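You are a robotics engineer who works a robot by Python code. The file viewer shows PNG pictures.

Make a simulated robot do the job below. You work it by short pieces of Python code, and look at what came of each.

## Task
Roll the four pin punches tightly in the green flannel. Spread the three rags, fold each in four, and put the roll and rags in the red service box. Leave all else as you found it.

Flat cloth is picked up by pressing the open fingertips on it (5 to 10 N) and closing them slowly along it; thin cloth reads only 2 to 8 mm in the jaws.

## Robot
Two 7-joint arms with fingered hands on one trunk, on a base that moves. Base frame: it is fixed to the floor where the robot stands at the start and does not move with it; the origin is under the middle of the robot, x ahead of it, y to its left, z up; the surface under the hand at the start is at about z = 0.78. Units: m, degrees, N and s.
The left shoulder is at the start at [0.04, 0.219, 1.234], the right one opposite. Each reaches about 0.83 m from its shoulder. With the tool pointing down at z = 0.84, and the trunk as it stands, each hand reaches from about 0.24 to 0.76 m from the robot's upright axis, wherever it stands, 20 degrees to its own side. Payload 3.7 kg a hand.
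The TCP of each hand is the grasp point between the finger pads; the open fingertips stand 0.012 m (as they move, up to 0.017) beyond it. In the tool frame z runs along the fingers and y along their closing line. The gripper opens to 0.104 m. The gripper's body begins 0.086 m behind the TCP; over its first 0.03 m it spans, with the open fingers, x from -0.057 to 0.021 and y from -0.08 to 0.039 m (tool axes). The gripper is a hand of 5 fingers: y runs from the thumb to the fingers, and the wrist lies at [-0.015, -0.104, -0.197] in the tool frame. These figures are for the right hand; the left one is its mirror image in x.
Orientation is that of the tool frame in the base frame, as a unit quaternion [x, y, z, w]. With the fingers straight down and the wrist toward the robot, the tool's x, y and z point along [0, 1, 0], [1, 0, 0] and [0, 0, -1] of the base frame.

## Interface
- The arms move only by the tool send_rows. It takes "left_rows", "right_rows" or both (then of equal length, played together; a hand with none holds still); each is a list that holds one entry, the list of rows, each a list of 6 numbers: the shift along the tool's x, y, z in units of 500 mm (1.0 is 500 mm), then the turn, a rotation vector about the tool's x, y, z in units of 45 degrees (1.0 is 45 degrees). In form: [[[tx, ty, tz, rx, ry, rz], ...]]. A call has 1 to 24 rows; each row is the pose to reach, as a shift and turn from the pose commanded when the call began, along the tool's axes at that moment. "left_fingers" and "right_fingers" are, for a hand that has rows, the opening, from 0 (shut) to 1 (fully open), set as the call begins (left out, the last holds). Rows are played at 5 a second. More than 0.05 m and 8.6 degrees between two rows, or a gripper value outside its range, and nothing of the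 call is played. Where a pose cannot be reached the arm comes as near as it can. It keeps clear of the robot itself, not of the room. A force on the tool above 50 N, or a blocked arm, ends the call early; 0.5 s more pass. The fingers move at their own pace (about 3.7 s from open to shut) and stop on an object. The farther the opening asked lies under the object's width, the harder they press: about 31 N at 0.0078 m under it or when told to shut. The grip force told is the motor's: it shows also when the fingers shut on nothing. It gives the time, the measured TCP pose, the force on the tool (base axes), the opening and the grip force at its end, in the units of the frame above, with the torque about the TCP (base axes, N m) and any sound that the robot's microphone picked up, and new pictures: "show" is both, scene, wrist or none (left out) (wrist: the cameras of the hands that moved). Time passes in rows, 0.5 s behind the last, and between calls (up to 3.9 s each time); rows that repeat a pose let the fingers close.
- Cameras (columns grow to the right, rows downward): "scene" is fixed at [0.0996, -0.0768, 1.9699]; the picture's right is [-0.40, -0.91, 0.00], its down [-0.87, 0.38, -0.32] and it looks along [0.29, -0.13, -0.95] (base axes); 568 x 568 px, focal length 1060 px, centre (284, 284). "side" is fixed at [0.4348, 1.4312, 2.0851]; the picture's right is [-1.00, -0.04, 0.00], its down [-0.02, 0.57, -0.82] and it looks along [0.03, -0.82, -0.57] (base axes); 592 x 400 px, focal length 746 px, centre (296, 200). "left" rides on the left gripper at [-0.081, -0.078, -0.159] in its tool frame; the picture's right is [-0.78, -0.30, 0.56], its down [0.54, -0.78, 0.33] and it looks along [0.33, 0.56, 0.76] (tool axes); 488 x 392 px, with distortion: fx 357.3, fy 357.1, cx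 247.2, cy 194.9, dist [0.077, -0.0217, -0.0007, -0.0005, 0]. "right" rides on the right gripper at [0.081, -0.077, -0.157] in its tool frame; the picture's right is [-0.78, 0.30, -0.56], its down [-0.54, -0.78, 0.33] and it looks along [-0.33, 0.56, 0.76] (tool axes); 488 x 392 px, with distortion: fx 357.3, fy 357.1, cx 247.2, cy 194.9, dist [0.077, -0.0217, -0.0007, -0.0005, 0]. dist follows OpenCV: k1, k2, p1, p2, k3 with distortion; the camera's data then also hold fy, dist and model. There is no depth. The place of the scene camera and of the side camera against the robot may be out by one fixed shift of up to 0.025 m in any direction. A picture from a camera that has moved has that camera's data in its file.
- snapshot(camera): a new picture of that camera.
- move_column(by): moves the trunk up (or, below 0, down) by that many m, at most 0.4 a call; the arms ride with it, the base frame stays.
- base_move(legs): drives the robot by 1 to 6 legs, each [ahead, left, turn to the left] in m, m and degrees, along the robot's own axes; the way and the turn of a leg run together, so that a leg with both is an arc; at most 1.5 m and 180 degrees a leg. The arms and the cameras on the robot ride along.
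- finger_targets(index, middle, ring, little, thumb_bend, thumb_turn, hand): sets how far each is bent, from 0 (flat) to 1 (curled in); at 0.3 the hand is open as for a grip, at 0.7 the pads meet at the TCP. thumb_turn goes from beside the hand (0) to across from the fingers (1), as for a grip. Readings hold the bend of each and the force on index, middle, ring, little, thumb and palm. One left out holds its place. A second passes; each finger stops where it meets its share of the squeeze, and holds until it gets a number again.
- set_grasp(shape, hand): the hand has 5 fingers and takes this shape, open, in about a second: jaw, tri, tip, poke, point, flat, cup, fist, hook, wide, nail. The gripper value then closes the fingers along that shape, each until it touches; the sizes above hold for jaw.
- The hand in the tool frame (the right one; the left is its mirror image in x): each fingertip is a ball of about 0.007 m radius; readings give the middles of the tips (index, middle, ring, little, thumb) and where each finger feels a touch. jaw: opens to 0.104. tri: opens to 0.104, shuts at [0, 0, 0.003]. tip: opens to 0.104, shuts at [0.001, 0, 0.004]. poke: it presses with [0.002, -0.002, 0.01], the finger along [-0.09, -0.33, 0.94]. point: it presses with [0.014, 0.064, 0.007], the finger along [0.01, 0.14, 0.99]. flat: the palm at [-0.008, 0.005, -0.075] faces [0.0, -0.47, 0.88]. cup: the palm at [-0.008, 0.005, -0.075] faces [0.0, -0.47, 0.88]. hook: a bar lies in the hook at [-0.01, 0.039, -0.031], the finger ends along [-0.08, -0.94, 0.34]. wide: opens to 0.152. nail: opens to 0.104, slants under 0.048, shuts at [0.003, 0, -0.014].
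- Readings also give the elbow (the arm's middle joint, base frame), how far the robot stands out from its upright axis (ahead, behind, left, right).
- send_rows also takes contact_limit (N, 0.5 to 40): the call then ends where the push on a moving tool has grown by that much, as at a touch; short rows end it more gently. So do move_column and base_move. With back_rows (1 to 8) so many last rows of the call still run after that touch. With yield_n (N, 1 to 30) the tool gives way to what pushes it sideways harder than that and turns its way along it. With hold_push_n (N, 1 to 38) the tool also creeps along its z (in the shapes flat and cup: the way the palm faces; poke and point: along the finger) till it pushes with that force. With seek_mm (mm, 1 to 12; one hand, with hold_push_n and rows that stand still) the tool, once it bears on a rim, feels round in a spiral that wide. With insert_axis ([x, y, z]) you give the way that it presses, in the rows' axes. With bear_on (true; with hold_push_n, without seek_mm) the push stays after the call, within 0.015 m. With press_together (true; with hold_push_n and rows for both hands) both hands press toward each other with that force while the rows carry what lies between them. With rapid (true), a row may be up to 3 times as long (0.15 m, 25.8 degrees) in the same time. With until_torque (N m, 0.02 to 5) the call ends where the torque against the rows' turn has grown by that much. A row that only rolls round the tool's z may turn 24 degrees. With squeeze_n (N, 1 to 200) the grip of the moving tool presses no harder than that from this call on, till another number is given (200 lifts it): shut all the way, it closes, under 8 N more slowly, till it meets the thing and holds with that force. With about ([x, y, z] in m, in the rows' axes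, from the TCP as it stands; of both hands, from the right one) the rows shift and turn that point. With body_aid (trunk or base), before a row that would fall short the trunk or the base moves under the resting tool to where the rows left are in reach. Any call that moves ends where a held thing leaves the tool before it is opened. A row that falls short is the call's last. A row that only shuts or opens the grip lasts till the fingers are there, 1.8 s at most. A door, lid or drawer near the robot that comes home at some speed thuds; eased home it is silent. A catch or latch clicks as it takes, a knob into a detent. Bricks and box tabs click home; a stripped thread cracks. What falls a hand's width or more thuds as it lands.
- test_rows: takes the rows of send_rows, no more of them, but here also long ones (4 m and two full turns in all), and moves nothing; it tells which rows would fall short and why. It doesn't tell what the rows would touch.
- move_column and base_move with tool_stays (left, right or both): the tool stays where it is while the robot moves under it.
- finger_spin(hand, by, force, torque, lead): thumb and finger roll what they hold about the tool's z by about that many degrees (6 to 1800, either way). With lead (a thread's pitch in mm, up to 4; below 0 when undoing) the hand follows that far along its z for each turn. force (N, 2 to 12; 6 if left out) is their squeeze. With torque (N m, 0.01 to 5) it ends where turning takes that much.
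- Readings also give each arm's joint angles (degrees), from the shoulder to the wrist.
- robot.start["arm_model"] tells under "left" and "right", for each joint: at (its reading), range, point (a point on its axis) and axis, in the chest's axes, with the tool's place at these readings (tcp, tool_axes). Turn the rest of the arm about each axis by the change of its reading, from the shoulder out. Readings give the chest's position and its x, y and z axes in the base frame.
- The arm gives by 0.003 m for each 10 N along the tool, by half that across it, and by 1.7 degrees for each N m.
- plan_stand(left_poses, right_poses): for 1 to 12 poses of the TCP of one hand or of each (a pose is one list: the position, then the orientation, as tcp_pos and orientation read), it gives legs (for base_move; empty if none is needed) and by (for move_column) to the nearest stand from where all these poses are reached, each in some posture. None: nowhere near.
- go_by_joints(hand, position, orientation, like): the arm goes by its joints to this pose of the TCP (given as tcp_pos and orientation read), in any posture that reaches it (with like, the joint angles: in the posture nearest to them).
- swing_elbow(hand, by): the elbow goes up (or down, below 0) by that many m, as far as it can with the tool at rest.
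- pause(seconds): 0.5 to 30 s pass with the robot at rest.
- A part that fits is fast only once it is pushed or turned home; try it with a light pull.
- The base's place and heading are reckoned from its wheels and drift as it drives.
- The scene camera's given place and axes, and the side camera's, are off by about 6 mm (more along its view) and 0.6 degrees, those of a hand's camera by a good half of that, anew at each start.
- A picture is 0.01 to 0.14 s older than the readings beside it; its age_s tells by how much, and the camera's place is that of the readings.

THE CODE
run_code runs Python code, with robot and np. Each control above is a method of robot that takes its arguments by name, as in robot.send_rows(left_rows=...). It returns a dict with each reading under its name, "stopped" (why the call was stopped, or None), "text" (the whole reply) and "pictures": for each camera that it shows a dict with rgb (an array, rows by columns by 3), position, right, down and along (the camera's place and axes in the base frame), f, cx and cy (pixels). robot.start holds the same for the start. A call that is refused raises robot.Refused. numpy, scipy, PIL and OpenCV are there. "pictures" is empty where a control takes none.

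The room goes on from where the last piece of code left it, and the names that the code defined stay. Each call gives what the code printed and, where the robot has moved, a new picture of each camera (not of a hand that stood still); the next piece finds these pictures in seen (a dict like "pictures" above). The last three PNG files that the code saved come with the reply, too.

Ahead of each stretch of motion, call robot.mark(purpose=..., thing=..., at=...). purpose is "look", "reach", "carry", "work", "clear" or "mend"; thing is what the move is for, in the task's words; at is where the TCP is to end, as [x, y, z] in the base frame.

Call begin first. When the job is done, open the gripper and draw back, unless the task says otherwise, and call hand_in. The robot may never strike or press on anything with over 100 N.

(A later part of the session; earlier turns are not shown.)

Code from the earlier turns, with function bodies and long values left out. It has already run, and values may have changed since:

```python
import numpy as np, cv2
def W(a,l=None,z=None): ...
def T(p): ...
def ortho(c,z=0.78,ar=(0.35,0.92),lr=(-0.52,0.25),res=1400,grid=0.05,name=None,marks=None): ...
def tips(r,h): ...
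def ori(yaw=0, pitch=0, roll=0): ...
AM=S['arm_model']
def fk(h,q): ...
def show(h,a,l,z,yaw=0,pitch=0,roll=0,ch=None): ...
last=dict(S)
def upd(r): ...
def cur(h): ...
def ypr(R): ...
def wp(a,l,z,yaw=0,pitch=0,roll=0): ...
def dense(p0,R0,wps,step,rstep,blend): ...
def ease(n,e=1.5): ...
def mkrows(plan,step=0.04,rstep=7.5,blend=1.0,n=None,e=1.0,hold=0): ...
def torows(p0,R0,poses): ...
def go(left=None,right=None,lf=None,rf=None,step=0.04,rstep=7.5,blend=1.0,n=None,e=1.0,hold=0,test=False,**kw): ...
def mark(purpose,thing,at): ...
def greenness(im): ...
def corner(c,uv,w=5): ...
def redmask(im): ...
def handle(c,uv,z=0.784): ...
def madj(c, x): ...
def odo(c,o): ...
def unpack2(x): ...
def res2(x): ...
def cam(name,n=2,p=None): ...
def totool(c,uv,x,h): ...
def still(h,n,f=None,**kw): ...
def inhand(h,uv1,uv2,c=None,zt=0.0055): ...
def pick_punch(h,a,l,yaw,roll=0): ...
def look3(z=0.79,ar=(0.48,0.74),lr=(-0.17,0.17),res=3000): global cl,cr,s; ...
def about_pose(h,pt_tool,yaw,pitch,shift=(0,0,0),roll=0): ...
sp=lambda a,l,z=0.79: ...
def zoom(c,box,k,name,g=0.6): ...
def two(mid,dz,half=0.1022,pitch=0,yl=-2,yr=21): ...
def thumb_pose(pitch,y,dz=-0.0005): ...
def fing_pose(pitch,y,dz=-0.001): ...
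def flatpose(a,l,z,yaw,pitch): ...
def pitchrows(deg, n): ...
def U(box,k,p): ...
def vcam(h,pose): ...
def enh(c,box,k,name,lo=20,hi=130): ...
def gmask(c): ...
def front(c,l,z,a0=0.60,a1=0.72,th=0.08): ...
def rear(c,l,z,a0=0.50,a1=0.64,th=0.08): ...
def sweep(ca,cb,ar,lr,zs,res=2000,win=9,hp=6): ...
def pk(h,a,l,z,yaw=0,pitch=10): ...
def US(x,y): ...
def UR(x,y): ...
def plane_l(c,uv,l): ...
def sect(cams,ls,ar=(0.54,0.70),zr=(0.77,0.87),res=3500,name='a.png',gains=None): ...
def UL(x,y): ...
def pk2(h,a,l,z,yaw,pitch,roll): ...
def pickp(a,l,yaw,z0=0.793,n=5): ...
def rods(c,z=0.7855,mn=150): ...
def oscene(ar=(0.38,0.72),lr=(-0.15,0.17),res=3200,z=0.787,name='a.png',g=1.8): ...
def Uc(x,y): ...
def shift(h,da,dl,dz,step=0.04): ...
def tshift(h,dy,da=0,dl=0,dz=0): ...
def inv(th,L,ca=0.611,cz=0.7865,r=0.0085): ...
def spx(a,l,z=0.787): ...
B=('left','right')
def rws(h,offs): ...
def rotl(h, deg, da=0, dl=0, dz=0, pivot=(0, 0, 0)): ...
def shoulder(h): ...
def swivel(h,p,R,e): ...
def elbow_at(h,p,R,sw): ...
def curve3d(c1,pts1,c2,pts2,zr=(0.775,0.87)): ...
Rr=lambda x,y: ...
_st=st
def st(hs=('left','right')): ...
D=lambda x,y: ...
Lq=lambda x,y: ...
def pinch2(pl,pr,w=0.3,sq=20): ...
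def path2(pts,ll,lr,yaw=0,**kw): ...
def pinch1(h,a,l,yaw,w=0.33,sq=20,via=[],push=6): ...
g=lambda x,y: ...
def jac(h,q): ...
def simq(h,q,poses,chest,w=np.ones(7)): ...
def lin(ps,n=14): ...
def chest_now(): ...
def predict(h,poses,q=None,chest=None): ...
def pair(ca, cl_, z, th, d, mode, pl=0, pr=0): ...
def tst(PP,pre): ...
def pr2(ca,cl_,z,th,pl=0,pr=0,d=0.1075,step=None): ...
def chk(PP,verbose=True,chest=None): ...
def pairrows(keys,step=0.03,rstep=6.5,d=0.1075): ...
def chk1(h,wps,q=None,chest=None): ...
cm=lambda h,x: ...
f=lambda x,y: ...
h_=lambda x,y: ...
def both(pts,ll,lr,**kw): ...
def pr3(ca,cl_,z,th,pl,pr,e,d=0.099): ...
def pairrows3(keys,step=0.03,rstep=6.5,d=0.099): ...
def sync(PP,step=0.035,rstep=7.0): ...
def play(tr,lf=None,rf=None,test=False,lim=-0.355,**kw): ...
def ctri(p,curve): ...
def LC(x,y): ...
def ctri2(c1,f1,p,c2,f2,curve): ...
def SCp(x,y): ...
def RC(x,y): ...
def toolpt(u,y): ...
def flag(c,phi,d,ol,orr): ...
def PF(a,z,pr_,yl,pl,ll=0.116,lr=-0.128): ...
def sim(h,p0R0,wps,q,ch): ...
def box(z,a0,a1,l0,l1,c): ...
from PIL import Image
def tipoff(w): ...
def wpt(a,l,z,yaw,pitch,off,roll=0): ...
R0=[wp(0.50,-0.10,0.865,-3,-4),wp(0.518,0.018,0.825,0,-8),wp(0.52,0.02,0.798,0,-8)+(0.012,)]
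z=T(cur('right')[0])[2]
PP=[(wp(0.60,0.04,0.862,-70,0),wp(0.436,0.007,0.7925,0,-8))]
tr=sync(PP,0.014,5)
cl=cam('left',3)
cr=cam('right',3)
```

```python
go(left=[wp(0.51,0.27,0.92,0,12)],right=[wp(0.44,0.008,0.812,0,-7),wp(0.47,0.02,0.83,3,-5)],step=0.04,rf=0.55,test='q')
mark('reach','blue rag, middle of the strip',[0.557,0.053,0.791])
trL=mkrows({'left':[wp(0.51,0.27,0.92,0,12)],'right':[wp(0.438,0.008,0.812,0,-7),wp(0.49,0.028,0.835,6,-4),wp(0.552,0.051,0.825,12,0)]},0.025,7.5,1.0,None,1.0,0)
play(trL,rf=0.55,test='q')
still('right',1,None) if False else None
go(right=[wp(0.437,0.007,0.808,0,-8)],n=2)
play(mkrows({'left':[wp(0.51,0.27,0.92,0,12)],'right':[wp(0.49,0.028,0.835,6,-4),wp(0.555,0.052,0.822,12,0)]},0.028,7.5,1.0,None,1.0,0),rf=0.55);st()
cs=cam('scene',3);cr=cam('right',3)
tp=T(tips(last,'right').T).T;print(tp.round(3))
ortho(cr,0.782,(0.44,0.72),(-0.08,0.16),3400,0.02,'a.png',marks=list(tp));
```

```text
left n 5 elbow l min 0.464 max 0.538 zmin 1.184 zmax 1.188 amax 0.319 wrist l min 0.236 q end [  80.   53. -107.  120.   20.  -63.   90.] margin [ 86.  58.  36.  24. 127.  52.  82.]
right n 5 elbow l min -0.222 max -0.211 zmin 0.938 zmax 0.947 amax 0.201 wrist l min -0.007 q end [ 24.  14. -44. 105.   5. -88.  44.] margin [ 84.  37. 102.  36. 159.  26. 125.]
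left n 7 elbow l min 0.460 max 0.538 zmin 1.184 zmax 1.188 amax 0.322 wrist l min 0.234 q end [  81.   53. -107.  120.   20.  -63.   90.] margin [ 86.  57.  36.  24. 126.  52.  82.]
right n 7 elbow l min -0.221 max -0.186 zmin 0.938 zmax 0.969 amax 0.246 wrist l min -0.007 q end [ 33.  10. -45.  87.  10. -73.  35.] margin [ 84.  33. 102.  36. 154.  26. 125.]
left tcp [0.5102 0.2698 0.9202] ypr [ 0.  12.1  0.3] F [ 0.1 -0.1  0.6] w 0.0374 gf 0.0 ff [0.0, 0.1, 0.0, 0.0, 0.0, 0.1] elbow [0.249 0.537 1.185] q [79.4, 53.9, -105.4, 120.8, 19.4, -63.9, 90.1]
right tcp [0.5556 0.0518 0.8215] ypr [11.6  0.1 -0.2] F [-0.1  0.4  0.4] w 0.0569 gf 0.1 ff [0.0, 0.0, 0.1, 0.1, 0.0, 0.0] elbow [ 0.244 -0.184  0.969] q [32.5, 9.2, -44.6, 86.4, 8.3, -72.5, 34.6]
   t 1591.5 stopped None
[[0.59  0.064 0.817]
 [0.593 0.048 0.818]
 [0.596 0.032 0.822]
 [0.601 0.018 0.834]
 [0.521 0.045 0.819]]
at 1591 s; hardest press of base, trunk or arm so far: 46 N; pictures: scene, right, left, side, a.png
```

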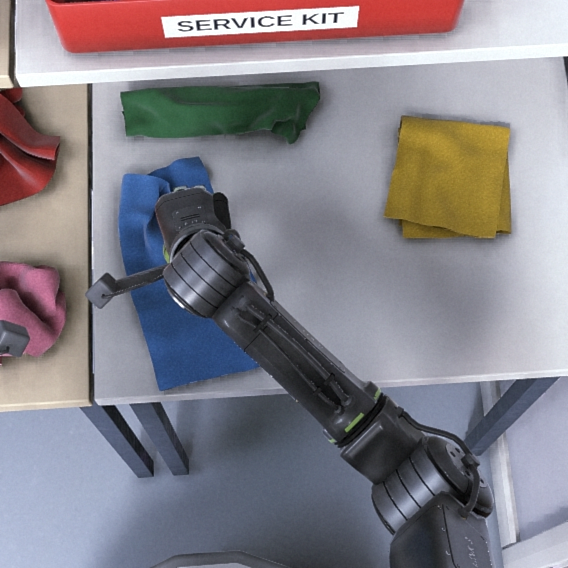

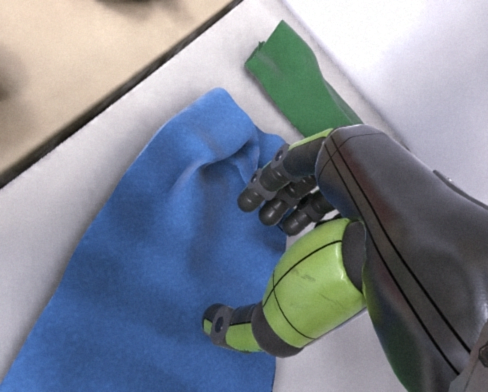

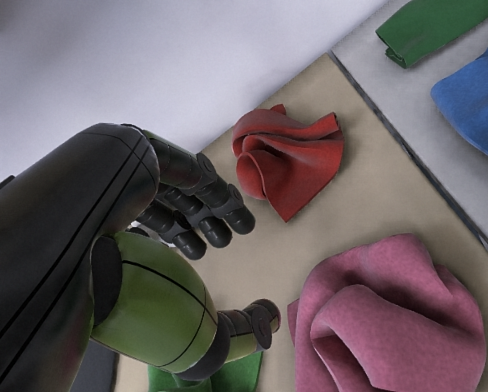

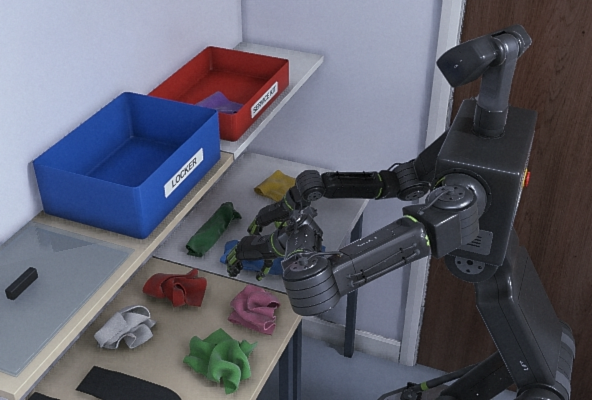

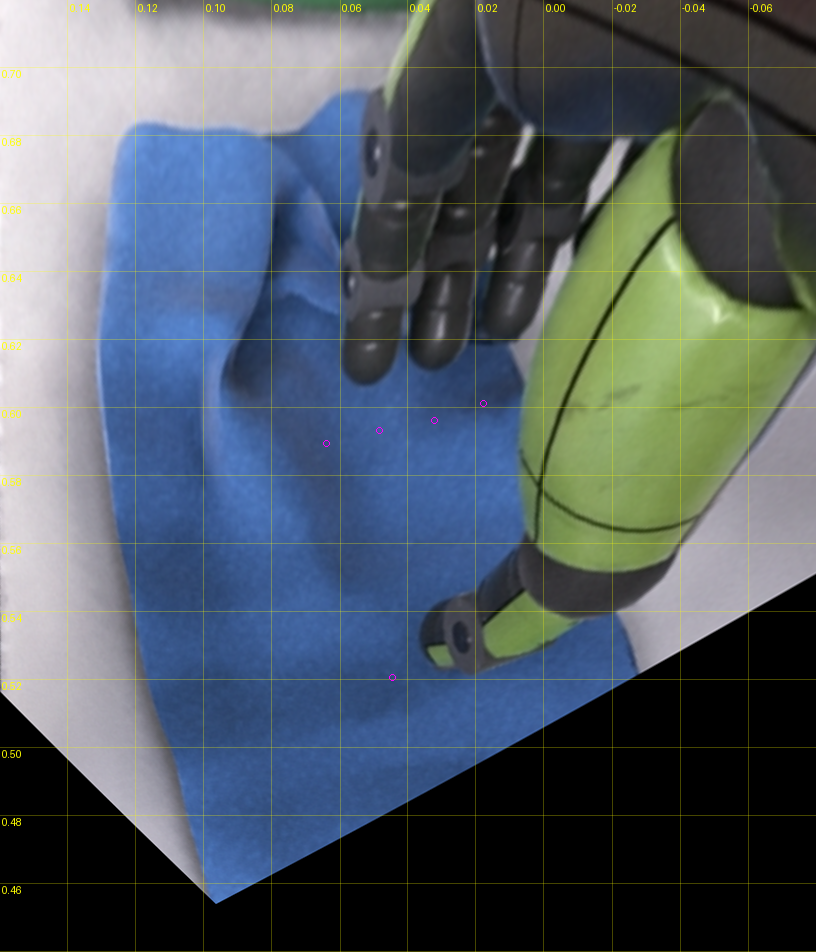

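```python
go(right=[wp(0.556,0.053,0.7925,12,0)],step=0.012)
still('right',6,None,hold_push_n=6);st('right')
if last['right_force'][2]<4.5 if 'right_force' in last else False:
    still('right',4,None,hold_push_n=6);st('right')
print([k for k in last if 'right' in k])
```

```text
right tcp [0.556  0.0522 0.7896] ypr [12.   0.2  0.3] F [-0.4 -0.   7. ] w 0.0567 gf 0.0 ff [0.0, 0.1, 0.0, 0.0, 0.0, 0.0] elbow [ 0.237 -0.181  0.963] q [30.9, 8.8, -45.1, 81.6, 7.5, -66.5, 34.4]
   t 1594.9 stopped None
['right_tcp_pos', 'right_orientation', 'right_force', 'right_torque', 'right_grip_width', 'right_grasp_force', 'right_shape', 'right_bend', 'right_finger forces', 'right_fingertips', 'right_joint angles', 'right_elbow', "right joints allow a turn about the tool's z of", 'right_touch', 'stopped in row 8 (right hand)', 'right_mean force', 'stopped in row 6 (right hand)', 'stopped in row 13 (right hand)', 'stopped in row 9 (right hand)', 'stopped in row 4 (right hand)', 'stopped in row 3 (right hand)', 'stopped in row 7 (right hand)', 'right hand out of reach, approached as far as the arm can', 'the right forearm leant on something, up to 43 N', 'the right forearm leant on something, up to 22 N', 'stopped (right hand)', 'the right forearm leant on something, up to 20 N', 'stopped in row 10 (right hand)', 'the right forearm leant on something, up to 10 N', 'the right forearm leant on something, up to 50 N']
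at 1595 s; hardest press of base, trunk or arm so far: 46 N; pictures: scene, right, side
```

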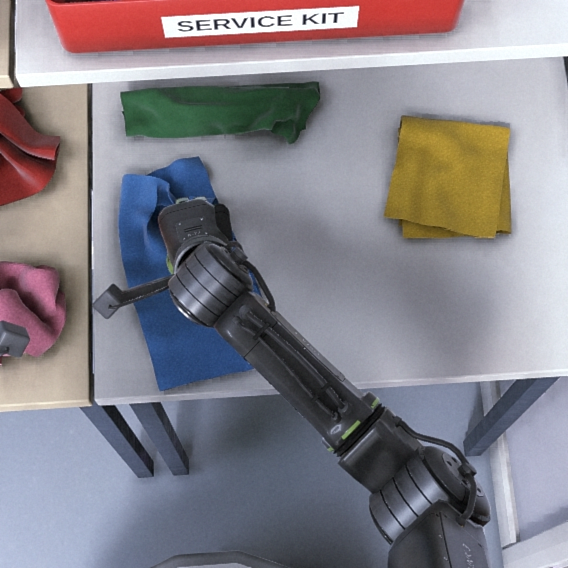

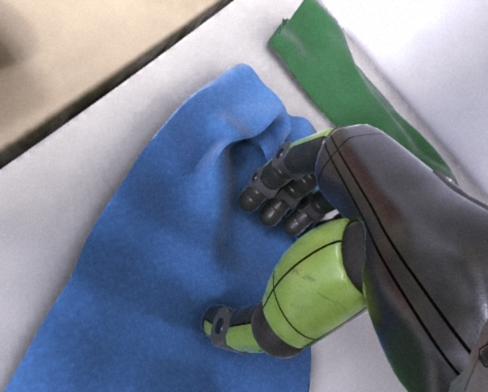

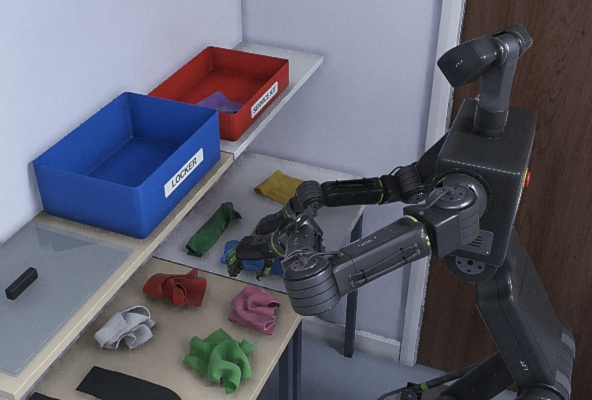

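```python
def st(hs=('left','right')):
    _st(hs)
    for ln in last['text'].split('\n'):
        if 'out of reach' in ln or 'leant' in ln: print('   !!',ln)
still('right',13,0.0,hold_push_n=6,squeeze_n=22);st('right')
cr=cam('right',2)
Image.fromarray(cr['rgb']).resize((976,784),Image.LANCZOS).save('c.png')
mark('work','blue rag: second fold by lifting its middle',[0.53,-0.03,0.95])
go(right=[wp(0.553,0.05,0.85,12,3),wp(0.545,0.04,0.915,10,8),wp(0.53,-0.01,0.965,4,14)],step=0.022);st('right')
cs=cam('scene',2);cr=cam('right',3);cd=cam('side',4);cl=cam('left',2)
Image.fromarray(cr['rgb']).resize((976,784),Image.LANCZOS).save('b.png')
enh(cd,(200,130,370,290),6,'a.png',10,170)
```

```text
right tcp [0.5554 0.0529 0.791 ] ypr [12.1  0.3  0.3] F [-0.7  0.6  6.1] w 0.0 gf 22.1 ff [0.1, 0.0, 0.0, 0.0, 0.0, 0.1] elbow [ 0.237 -0.181  0.963] q [30.8, 8.8, -45.0, 82.0, 7.4, -66.5, 34.4]
   t 1600.1 stopped None
right tcp [ 0.5308 -0.0113  0.9625] ypr [ 4.1 13.7  0.1] F [0.2 0.4 0.3] w 0.0 gf 22.3 ff [0.1, 0.0, 0.0, 0.0, 0.0, 0.1] elbow [ 0.234 -0.239  0.975] q [31.4, 19.2, -39.2, 117.4, 3.5, -88.7, 40.9]
   t 1602.5 stopped None
at 1605 s; hardest press of base, trunk or arm so far: 46 N; pictures: scene, right, side, c.png, b.png, a.png
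```

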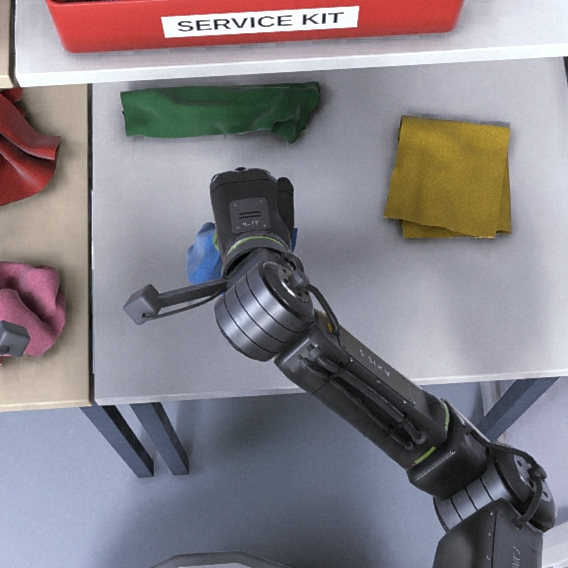

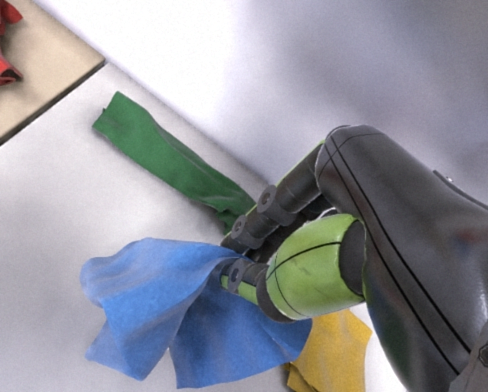

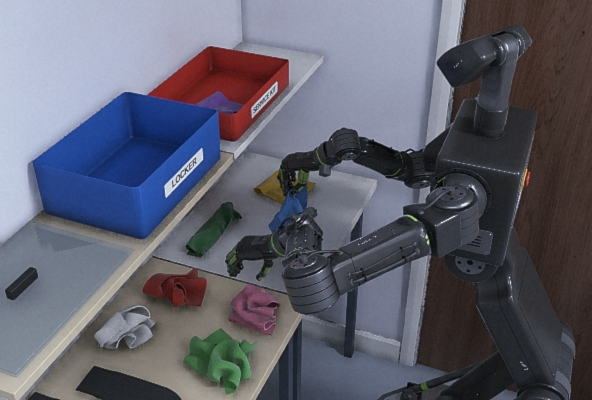

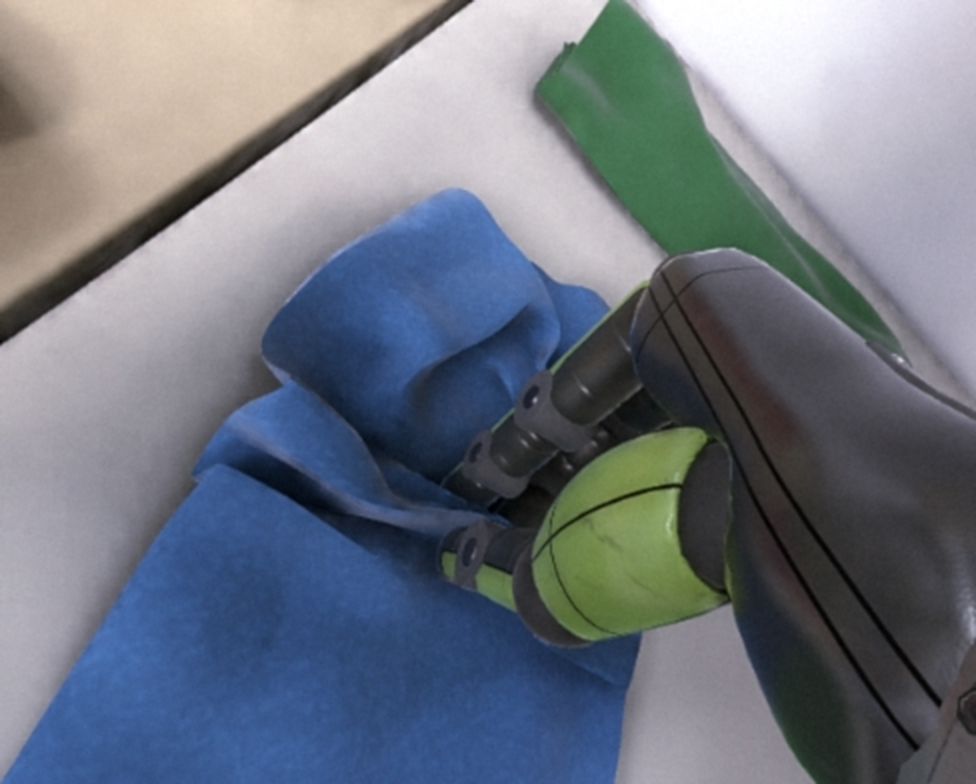

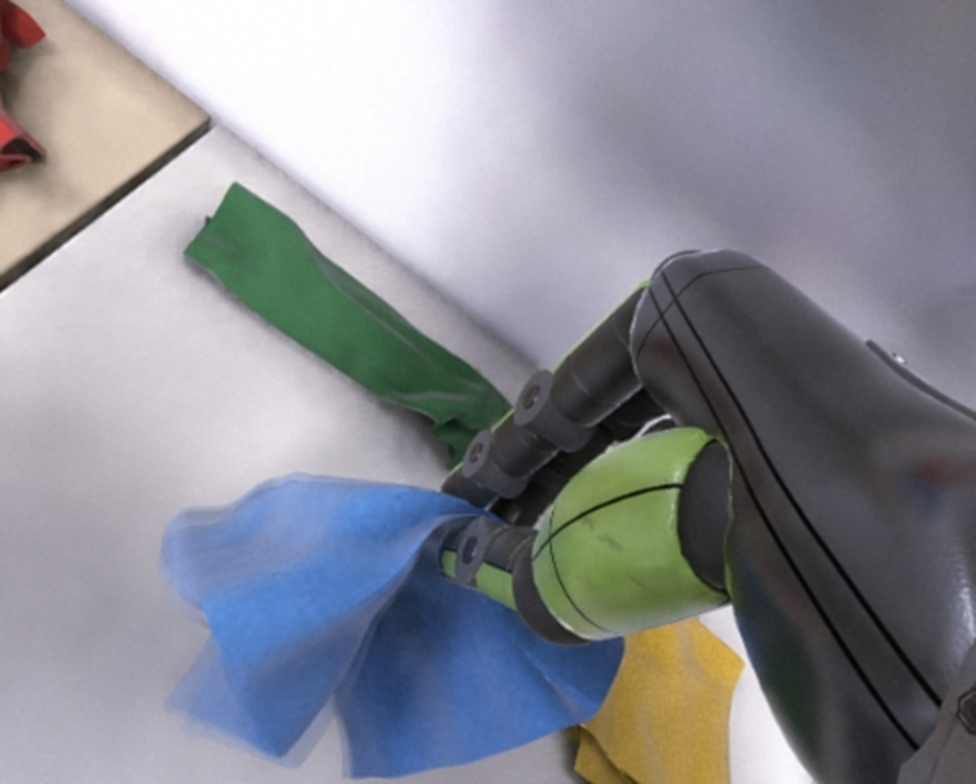

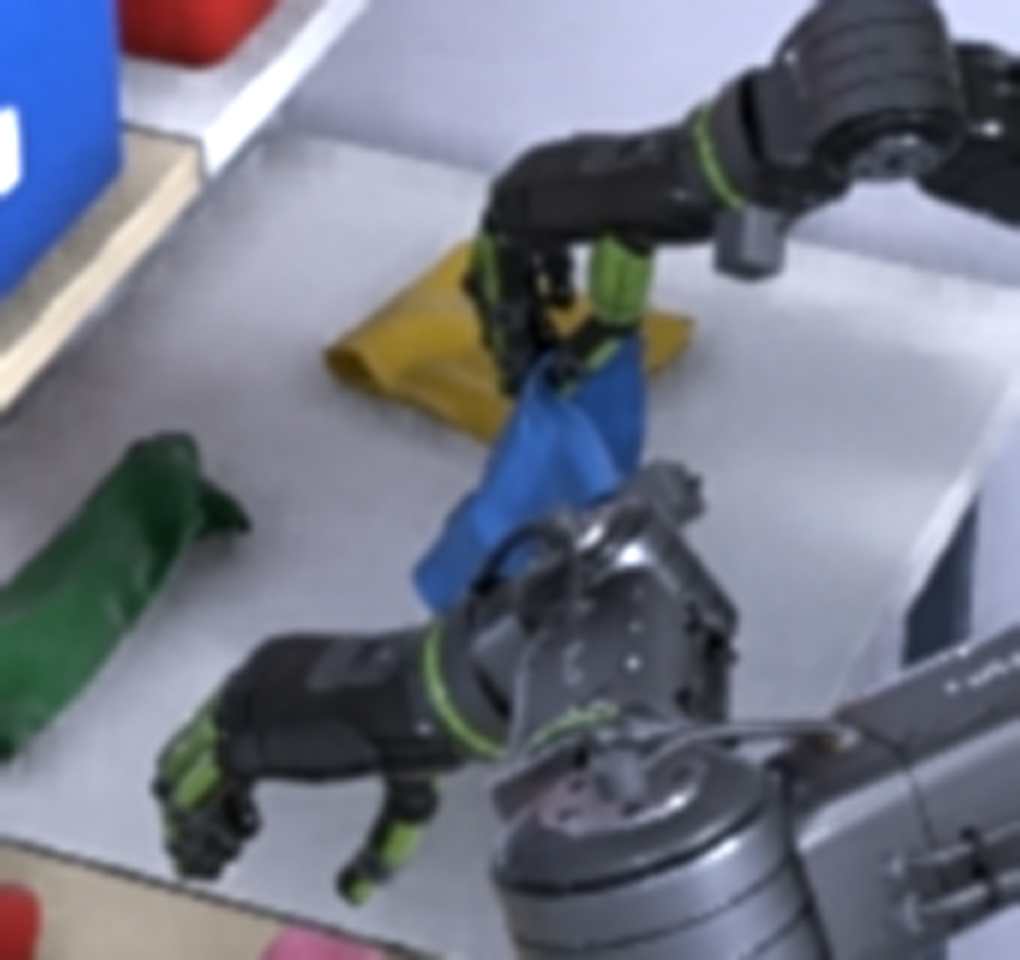

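```python
P=[wp(0.522,-0.08,1.10,2,27),wp(0.535,-0.128,1.272,0,40)]
go(right=P,step=0.03,test='q')
mark('carry','folded blue rag to the red service box',[0.755,-0.128,1.198])
go(right=P,step=0.03);st('right')
cs=cam('scene',2);cr=cam('right',2);cd=cam('side',4)
Image.fromarray(cr['rgb']).resize((976,784),Image.LANCZOS).save('b.png')
enh(cd,(230,20,400,170),7,'a.png',10,170)
```

```text
right n 13 elbow l min -0.289 max -0.242 zmin 0.979 zmax 1.101 amax 0.317 wrist l min -0.143 q end [  60.   28.  -17.  130.   20. -103.   32.] margin [ 98.  43. 109.  10. 144.  12. 131.]
right tcp [ 0.5334 -0.1263  1.2717] ypr [-0.1 40.3 -0.2] F [0.2 0.4 0.4] w 0.0 gf 22.2 ff [0.0, 0.0, 0.1, 0.0, 0.0, 0.0] elbow [ 0.319 -0.288  1.103] q [60.1, 28.0, -18.4, 130.8, 18.9, -104.0, 32.0]
   t 1608.3 stopped None
at 1608 s; hardest press of base, trunk or arm so far: 46 N; pictures: scene, right, side, b.png, a.png
```

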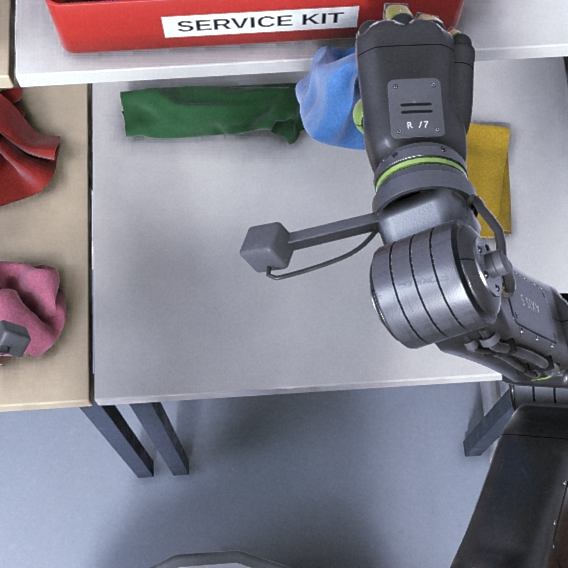

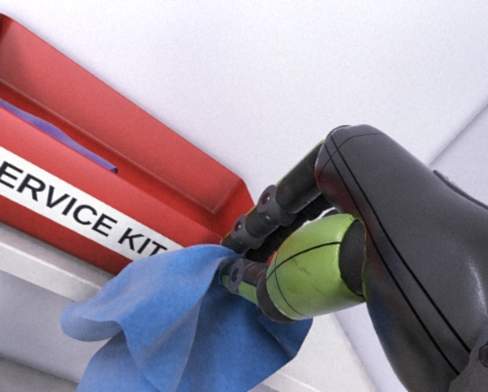

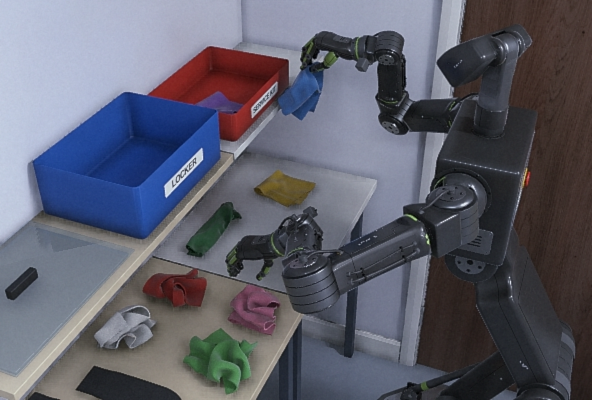

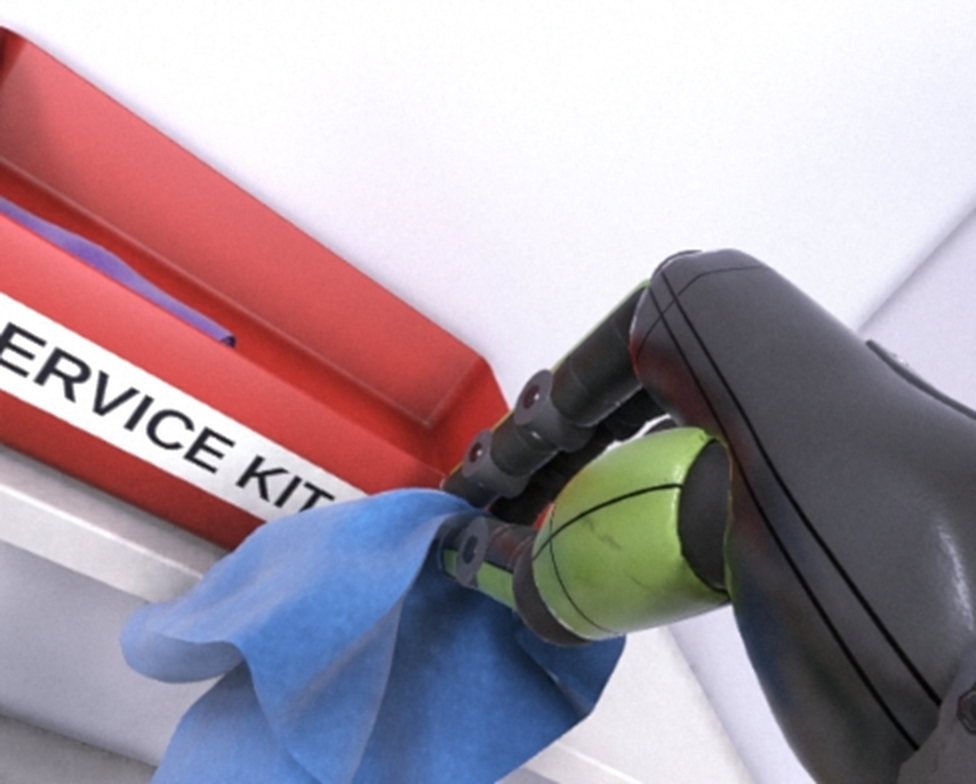

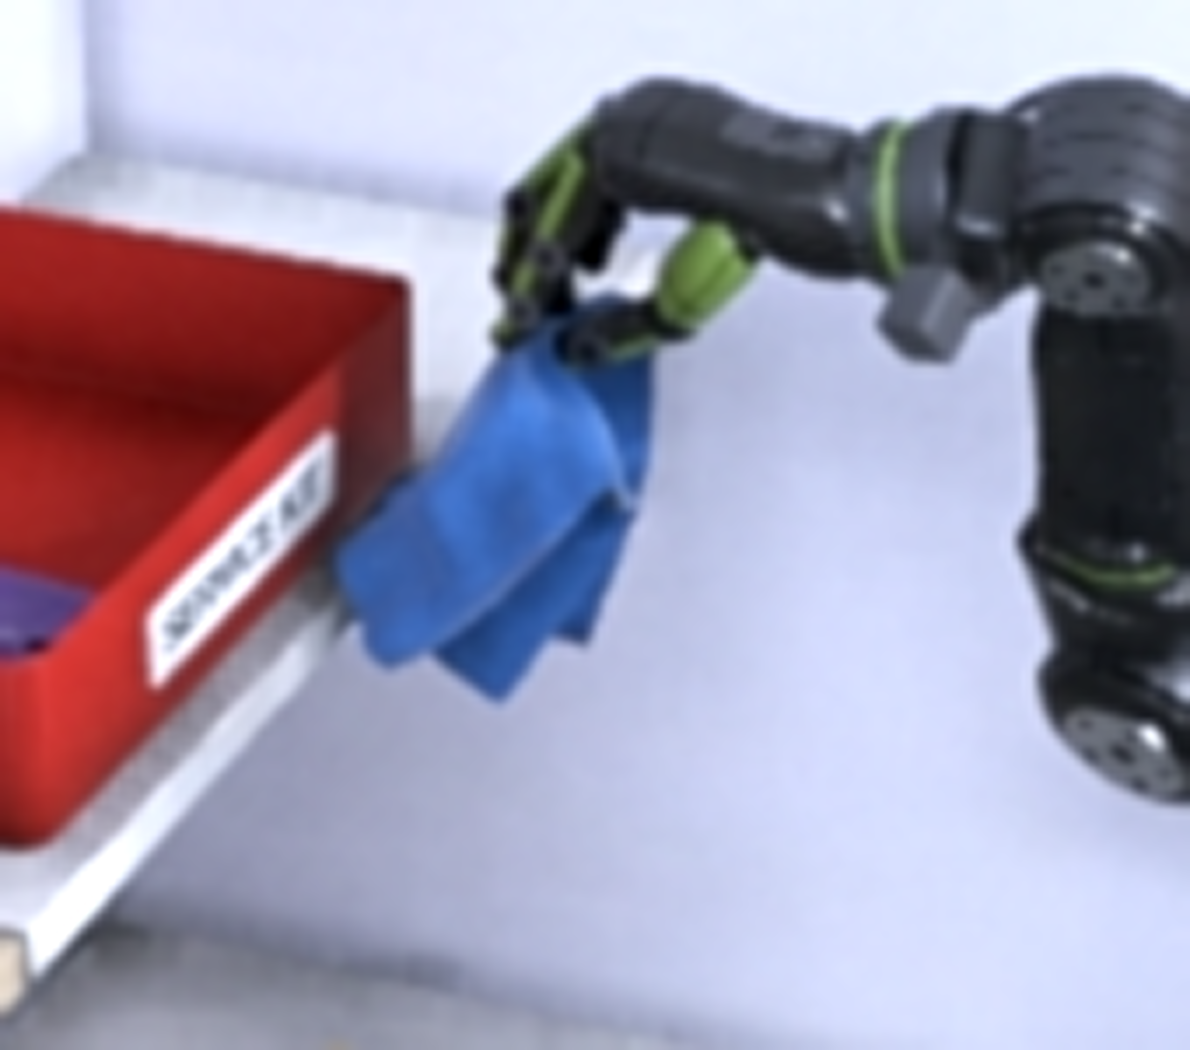

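```python
print(ori(0,0,20).T@np.array([0,0,1]), T(ori(0,0,20)@np.array([0,0,-0.2])))
for ro in (20,-20):
    chk1('right',[wp(0.55,-0.128,1.275,0,38,ro)])
print(robot.start['text'][:3000])
```

```text
[ 0.342   0.     -0.9397] [ 0.     -0.0684  0.1879]
right [ 0.55  -0.128  1.275] [ 53.  26.  -2. 123.  38. -92.  30.] elbow [ 0.305 -0.284  1.074] min l -0.288 wrist [ 0.357 -0.21   1.353] mg 12.0
right [ 0.55  -0.128  1.275] [  70.   26.  -36.  123.    4. -113.   28.] elbow [ 0.342 -0.273  1.145] min l -0.288 wrist [ 0.35  -0.075  1.361] mg 2.0
clock: 0.0
left_tcp_pos: [0.5498, -0.0389, 1.0073]
left_orientation: [0.71, 0.705, 0.001, 0.001]
left_force: [0.0, 0.0, 0.0]
left_torque: [0.0, 0.0, 0.0]
left_grip_width: 0.1035
left_grasp_force: 0.1
left_shape: jaw
left_bend: [0.3, 0.3, 0.3, 0.3, 0.3, 0.97]
left_finger forces: [0.0, 0.0, 0.1, 0.0, 0.0, 0.0]
left_fingertips: [[-0.0064, 0.0583, 0.0029], [0.0101, 0.0589, 0.0042], [0.0283, 0.0601, -0.0003], [0.0429, 0.0578, -0.0192], [0.0, -0.0593, 0.0017]]
left_joint angles: [70.8, 8.2, -70.2, 87.3, 34.1, -91.7, 67.3]
left_elbow: [0.341, 0.2458, 1.1361]
right_tcp_pos: [0.3606, -0.3665, 0.9743]
right_orientation: [0.707, 0.708, 0.001, -0.004]
right_force: [0.0, 0.0, 0.0]
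right_torque: [0.0, 0.0, 0.0]
right_grip_width: 0.1037
right_grasp_force: 0.1
right_shape: jaw
right_bend: [0.3, 0.3, 0.3, 0.3, 0.3, 0.97]
right_finger forces: [0.0, 0.0, 0.0, 0.1, 0.0, 0.1]
right_fingertips: [[0.0062, 0.0581, 0.0037], [-0.0112, 0.0592, 0.0034], [-0.0279, 0.0595, -0.0004], [-0.0427, 0.0572, -0.0187], [-0.0001, -0.0588, 0.0023]]
right_joint angles: [-5.7, 36.7, 25.9, 134.1, 44.4, -96.4, 9.6]
right_elbow: [0.033, -0.416, 0.9851]
trunk travel left (down, up): [-0.471, 0.0]
robot x, y, heading: [0.0007, -0.0007, -0.0]
stands out: [0.63, 0.29, 0.31, 0.49]
chest position: [0.0025, -0.0019, 1.2337]
chest axes: [[1.0, 0.0, -0.002], [0.0, 1.0, 0.0016], [0.002, -0.0016, 1.0]]
at 1608 s; hardest press of base, trunk or arm so far: 46 N; pictures: none, as the robot has not moved
```

```python
P=[wp(0.585,-0.128,1.272,0,33,22),wp(0.64,-0.128,1.268,0,27,22),wp(0.685,-0.128,1.262,0,22,18)]
go(right=P,step=0.016,test='q')
go(right=P,step=0.016);st('right')
cs=cam('scene',2);cr=cam('right',2);cd=cam('side',4)
Image.fromarray(cr['rgb']).resize((976,784),Image.LANCZOS).save('b.png')
enh(cd,(190,10,360,160),7,'a.png',10,170)
```

```text
right n 11 elbow l min -0.287 max -0.246 zmin 1.090 zmax 1.153 amax 0.355 wrist l min -0.216 q end [ 72.  20. -13.  81.  35. -86.  20.] margin [ 98.  43. 132.  16. 125.  14. 140.]
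right tcp [ 0.6851 -0.1283  1.2619] ypr [-0.  21.7 18. ] F [-0.4  0.1  0.5] w 0.0 gf 21.7 ff [0.0, 0.1, 0.1, 0.0, 0.1, 0.0] elbow [ 0.355 -0.248  1.154] q [72.2, 19.8, -13.3, 81.8, 35.0, -87.3, 20.8]
   t 1611.0 stopped None
at 1612 s; hardest press of base, trunk or arm so far: 46 N; pictures: scene, right, side, b.png, a.png
```

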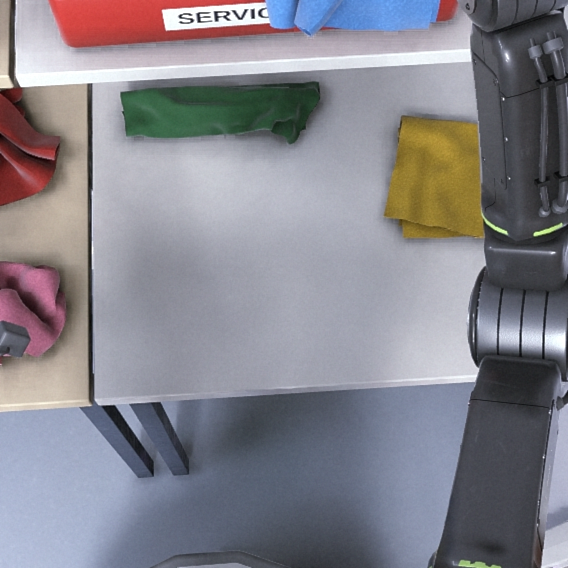

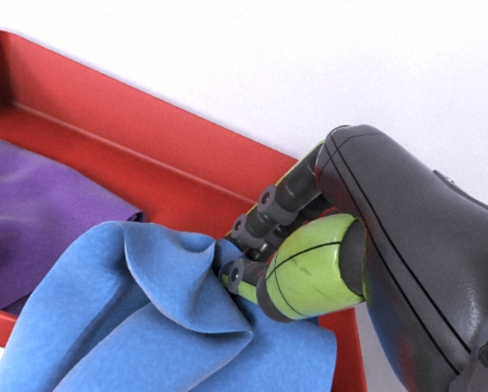

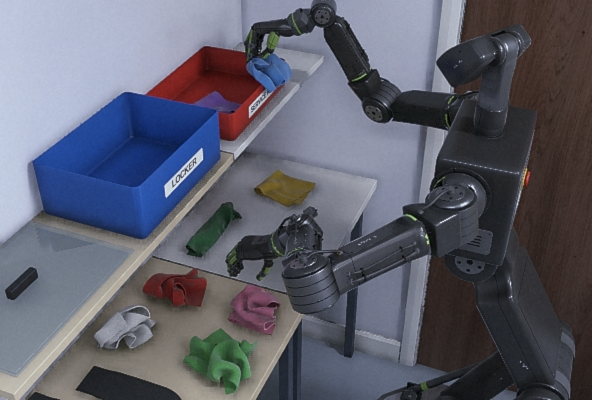

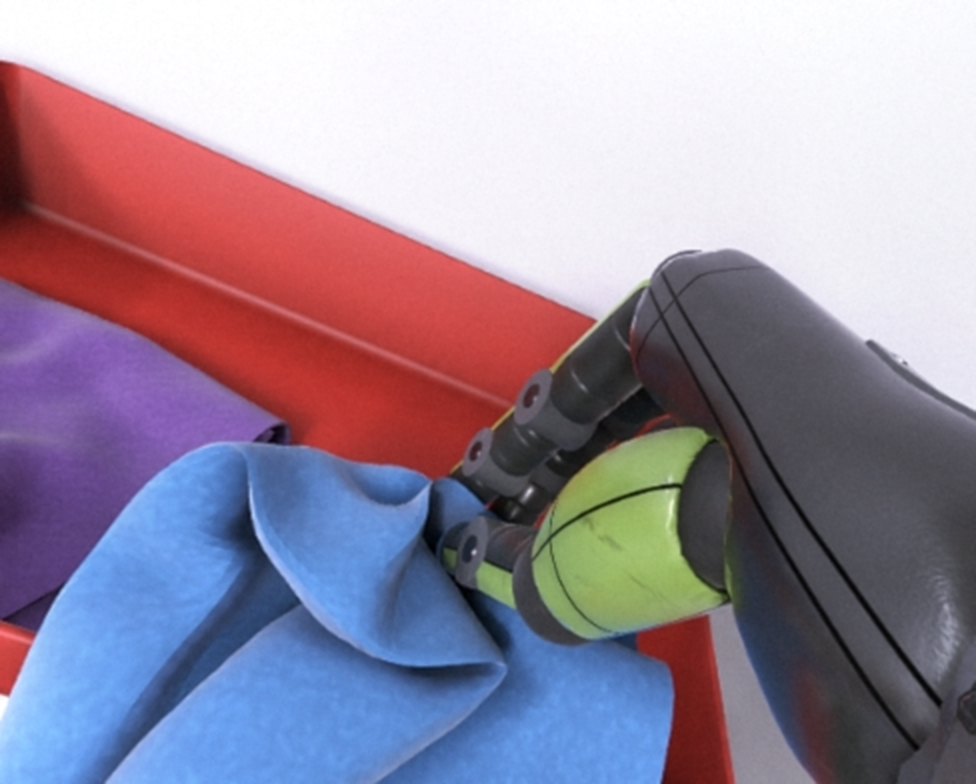

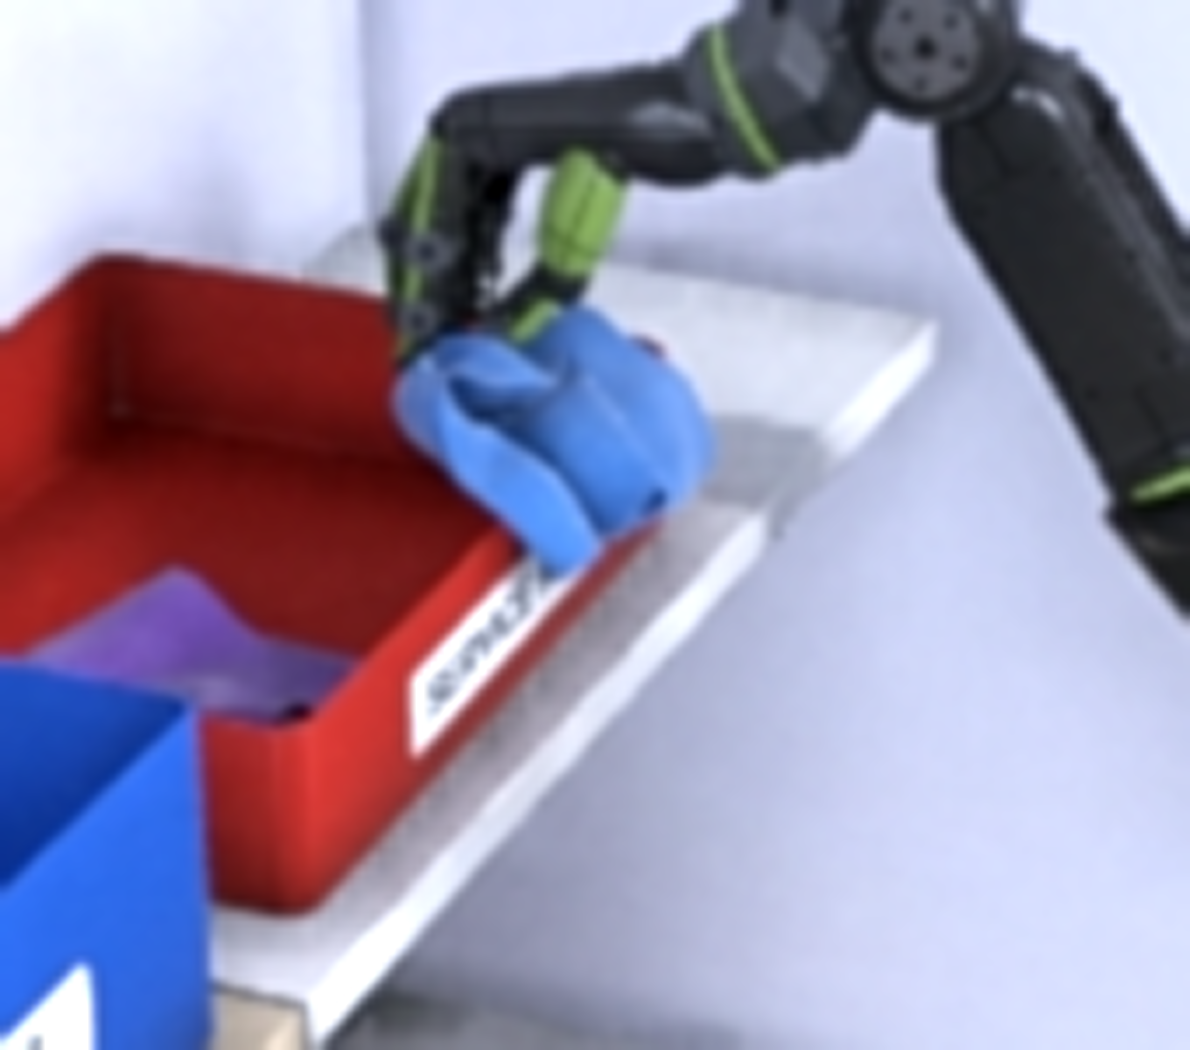

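```python
def PR(a,l,z,pitch,d=0.11,yaw=28,roll=8,yw=0):
    c,s=np.cos(np.radians(yw)),np.sin(np.radians(yw))
    out=[]
    for sg in (1,-1):
        R=ori(yw,pitch,0)@ori(0,0,0).T@ori(-sg*yaw,0,-sg*roll)
        out.append((W(a-sg*d/2*s,l+sg*d/2*c,z+(0.003 if sg>0 else 0)),R))
    return tuple(out)
for p in PR(0.55,0,0.8,20): print(T(p[0]).round(3),T(p[0]+p[1]@np.array([0,-0.104,-0.197])).round(3))
```

```text
[0.55  0.055 0.803] [0.409 0.128 0.959]
[ 0.55  -0.055  0.8  ] [ 0.409 -0.128  0.956]
at 1612 s; hardest press of base, trunk or arm so far: 46 N; pictures: none, as the robot has not moved
```

```python
def simpair(PP,start,qs,da=0.0,dl=0.0,dz=0.0):
    ch=(chest_now()[0]+W(da,dl,dz)-W(0,0,0),chest_now()[1]);out=[]
    for k,h in enumerate(B):
        p0,R0=start[k][:2];q=qs[k];rg=np.array(AM[h]['range'])
        for pp in PP:
            w=pp[k];f,Ln=dense(p0,R0,[w[:2]],0.02,5,0.01);ps=[f(s) for s in np.linspace(0,Ln,int(Ln)+2)]
            Q,P=predict(h,ps,q,ch);q=Q[-1];p0,R0=w[:2];mg=np.minimum(Q-rg[:,0],rg[:,1]-Q)
            print(h[0],T(p0).round(3),q.round(0),'elb',P[-1,3].round(3),'minl %.3f'%P[:,3,1].min(),'wr',P[-1,5].round(3),'mg %d q%d'%(mg.min(),mg.min(0).argmin()+1))
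        out.append(q)
    return out
qR=[31,9,-45,82,7,-66,34];qL=[35,20,-45,100,10,-70,40]
s0=(wp(0.55,0.12,0.85),wp(0.556,0.052,0.79,12))
PP=[PR(0.555,0.0,0.79,0),PR(0.53,-0.02,0.96,12),PR(0.525,-0.06,1.12,26),PR(0.54,-0.085,1.275,38),PR(0.60,-0.085,1.28,32),PR(0.68,-0.085,1.265,24),PR(0.735,-0.085,1.23,20),PR(0.765,-0.085,1.2,20)]
simpair(PP,s0,[qL,qR]);
for d,yw,ro in ((0.11,28,8),(0.10,28,8),(0.12,28,8),(0.11,30,0),(0.10,20,14)):
    w=PR(0.53,-0.02,1.0,12,d,yw,ro)
    rows={'left':[wp(0.5,0.2,1.0,0,12),w[0]],'right':[wp(0.53,-0.128,1.28,0,38),w[1]]}
    r=robot.test_rows(**{h+'_rows':[torows(*cur(h),rows[h])] for h in B})
    print(d,yw,ro,r['text'][:400].replace('\n',' | '))
```

```text
l [0.555 0.055 0.793] [ 38.  10. -51.  74.  31. -56.  18.] elb [0.259 0.332 0.986] minl 0.332 wr [0.483 0.141 0.986] mg 32 q2
l [0.53  0.035 0.963] [ 43.  12. -49. 103.  22. -77.  30.] elb [0.279 0.344 1.006] minl 0.332 wr [0.419 0.121 1.137] mg 32 q2
l [ 0.525 -0.005  1.123] [ 58.   3. -49. 110.  18. -90.  32.] elb [0.332 0.296 1.069] minl 0.296 wr [0.375 0.081 1.265] mg 24 q6
l [ 0.54  -0.03   1.278] [ 77.  -5. -44. 101.  18. -93.  29.] elb [0.366 0.254 1.169] minl 0.254 wr [0.364 0.056 1.386] mg 17 q2
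l [ 0.6   -0.03   1.283] [ 81.  -7. -40.  83.  24. -86.  23.] elb [0.369 0.245 1.194] minl 0.245 wr [0.436 0.056 1.409] mg 16 q2
l [ 0.68  -0.03   1.268] [ 89. -12. -36.  52.  31. -74.  12.] elb [0.365 0.219 1.24 ] minl 0.219 wr [0.535 0.056 1.415] mg 11 q2
l [ 0.735 -0.03   1.233] [102. -21. -31.  10.  38. -55.  -3.] elb [0.34  0.172 1.305] minl 0.172 wr [0.597 0.057 1.387] mg 1 q2
l [ 0.765 -0.03   1.203] [ 99. -21. -33.  10.  37. -52.  -3.] elb [0.344 0.172 1.291] minl 0.172 wr [0.605 0.057 1.359] mg 1 q2
r [ 0.555 -0.055  0.79 ] [ 31.  28. -40.  82.  45. -55.   4.] elb [ 0.225 -0.281  0.989] minl -0.281 wr [ 0.483 -0.141  0.983] mg 31 q2
r [ 0.53  -0.075  0.96 ] [ 32.  40. -32. 114.  44. -68.  16.] elb [ 0.214 -0.34   1.024] minl -0.340 wr [ 0.419 -0.161  1.134] mg 30 q4
r [ 0.525 -0.115  1.12 ] [ 42.  48. -21. 125.  53. -74.  17.] elb [ 0.226 -0.376  1.08 ] minl -0.376 wr [ 0.375 -0.201  1.262] mg 19 q4
r [ 0.54  -0.14   1.275] [ 63.  47. -18. 118.  60. -81.  12.] elb [ 0.272 -0.373  1.146] minl -0.377 wr [ 0.364 -0.226  1.383] mg 19 q4
r [ 0.6  -0.14  1.28] [ 72.  40. -24. 101.  60. -82.   5.] elb [ 0.307 -0.342  1.169] minl -0.373 wr [ 0.436 -0.226  1.406] mg 25 q4
r [ 0.68  -0.14   1.265] [ 81.  31. -30.  73.  59. -80.  -6.] elb [ 0.343 -0.296  1.202] minl -0.342 wr [ 0.535 -0.226  1.412] mg 33 q6
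r [ 0.735 -0.14   1.23 ] [ 86.  24. -32.  52.  59. -74. -16.] elb [ 0.361 -0.259  1.222] minl -0.296 wr [ 0.601 -0.226  1.387] mg 35 q6
r [ 0.765 -0.14   1.2  ] [ 87.  20. -33.  40.  59. -68. -23.] elb [ 0.368 -0.238  1.227] minl -0.259 wr [ 0.631 -0.226  1.357] mg 37 q4
0.11 28 8 every row is in reach | left fingertips at the last pose, as now bent (base frame): [[0.522, -0.174, 1.005], [0.536, -0.163, 1.006], [0.547, -0.152, 1.008], [0.56, -0.141, 1.019], [0.493, -0.132, 0.996]] | right fingertips at the last pose, as now bent (base frame): [[0.476, -0.247, 0.996], [0.478, -0.264, 0.995], [0.476, -0.282, 0.998], [0.478, -0.297, 1.011], [0.462, -0.256, 0.995]]
0.1 28 8 every row is in reach | left fingertips at the last pose, as now bent (base frame): [[0.52, -0.179, 1.005], [0.534, -0.168, 1.006], [0.546, -0.157, 1.008], [0.558, -0.146, 1.019], [0.492, -0.137, 0.996]] | right fingertips at the last pose, as now bent (base frame): [[0.477, -0.242, 0.996], [0.48, -0.259, 0.995], [0.478, -0.277, 0.998], [0.48, -0.292, 1.011], [0.463, -0.252, 0.994]]
0.12 28 8 every row is in reach | left fingertips at the last pose, as now bent (base frame): [[0.524, -0.169, 1.005], [0.537, -0.159, 1.006], [0.549, -0.148, 1.008], [0.561, -0.137, 1.019], [0.495, -0.128, 0.996]] | right fingertips at the last pose, as now bent (base frame): [[0.474, -0.252, 0.996], [0.476, -0.269, 0.995], [0.474, -0.286, 0.998], [0.476, -0.302, 1.011], [0.46, -0.261, 0.994]]
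0.11 30 0 every row is in reach | left fingertips at the last pose, as now bent (base frame): [[0.522, -0.174, 1.004], [0.535, -0.164, 1.007], [0.547, -0.153, 1.012], [0.558, -0.144, 1.025], [0.494, -0.131, 0.996]] | right fingertips at the last pose, as now bent (base frame): [[0.476, -0.248, 0.995], [0.478, -0.264, 0.997], [0.476, -0.281, 1.002], [0.478, -0.295, 1.017], [0.462, -0.257, 0.995]]
0.1 20 14 every row is in reach | left fingertips at the last pose, as now bent (base frame): [[0.523, -0.177, 1.006], [0.535, -0.165, 1.004], [0.546, -0.153, 1.005], [0.557, -0.139, 1.014], [0.489, -0.14, 0.996]] | right fingertips at the last pose, as now bent (base frame): [[0.478, -0.243, 0.996], [0.479, -0.259, 0.994], [0.474, -0.277, 0.995], [0.474, -0.294, 1.005], [0.463, -0.25, 0.994]]
at 1612 s; hardest press of base, trunk or arm so far: 46 N; pictures: scene, side
```

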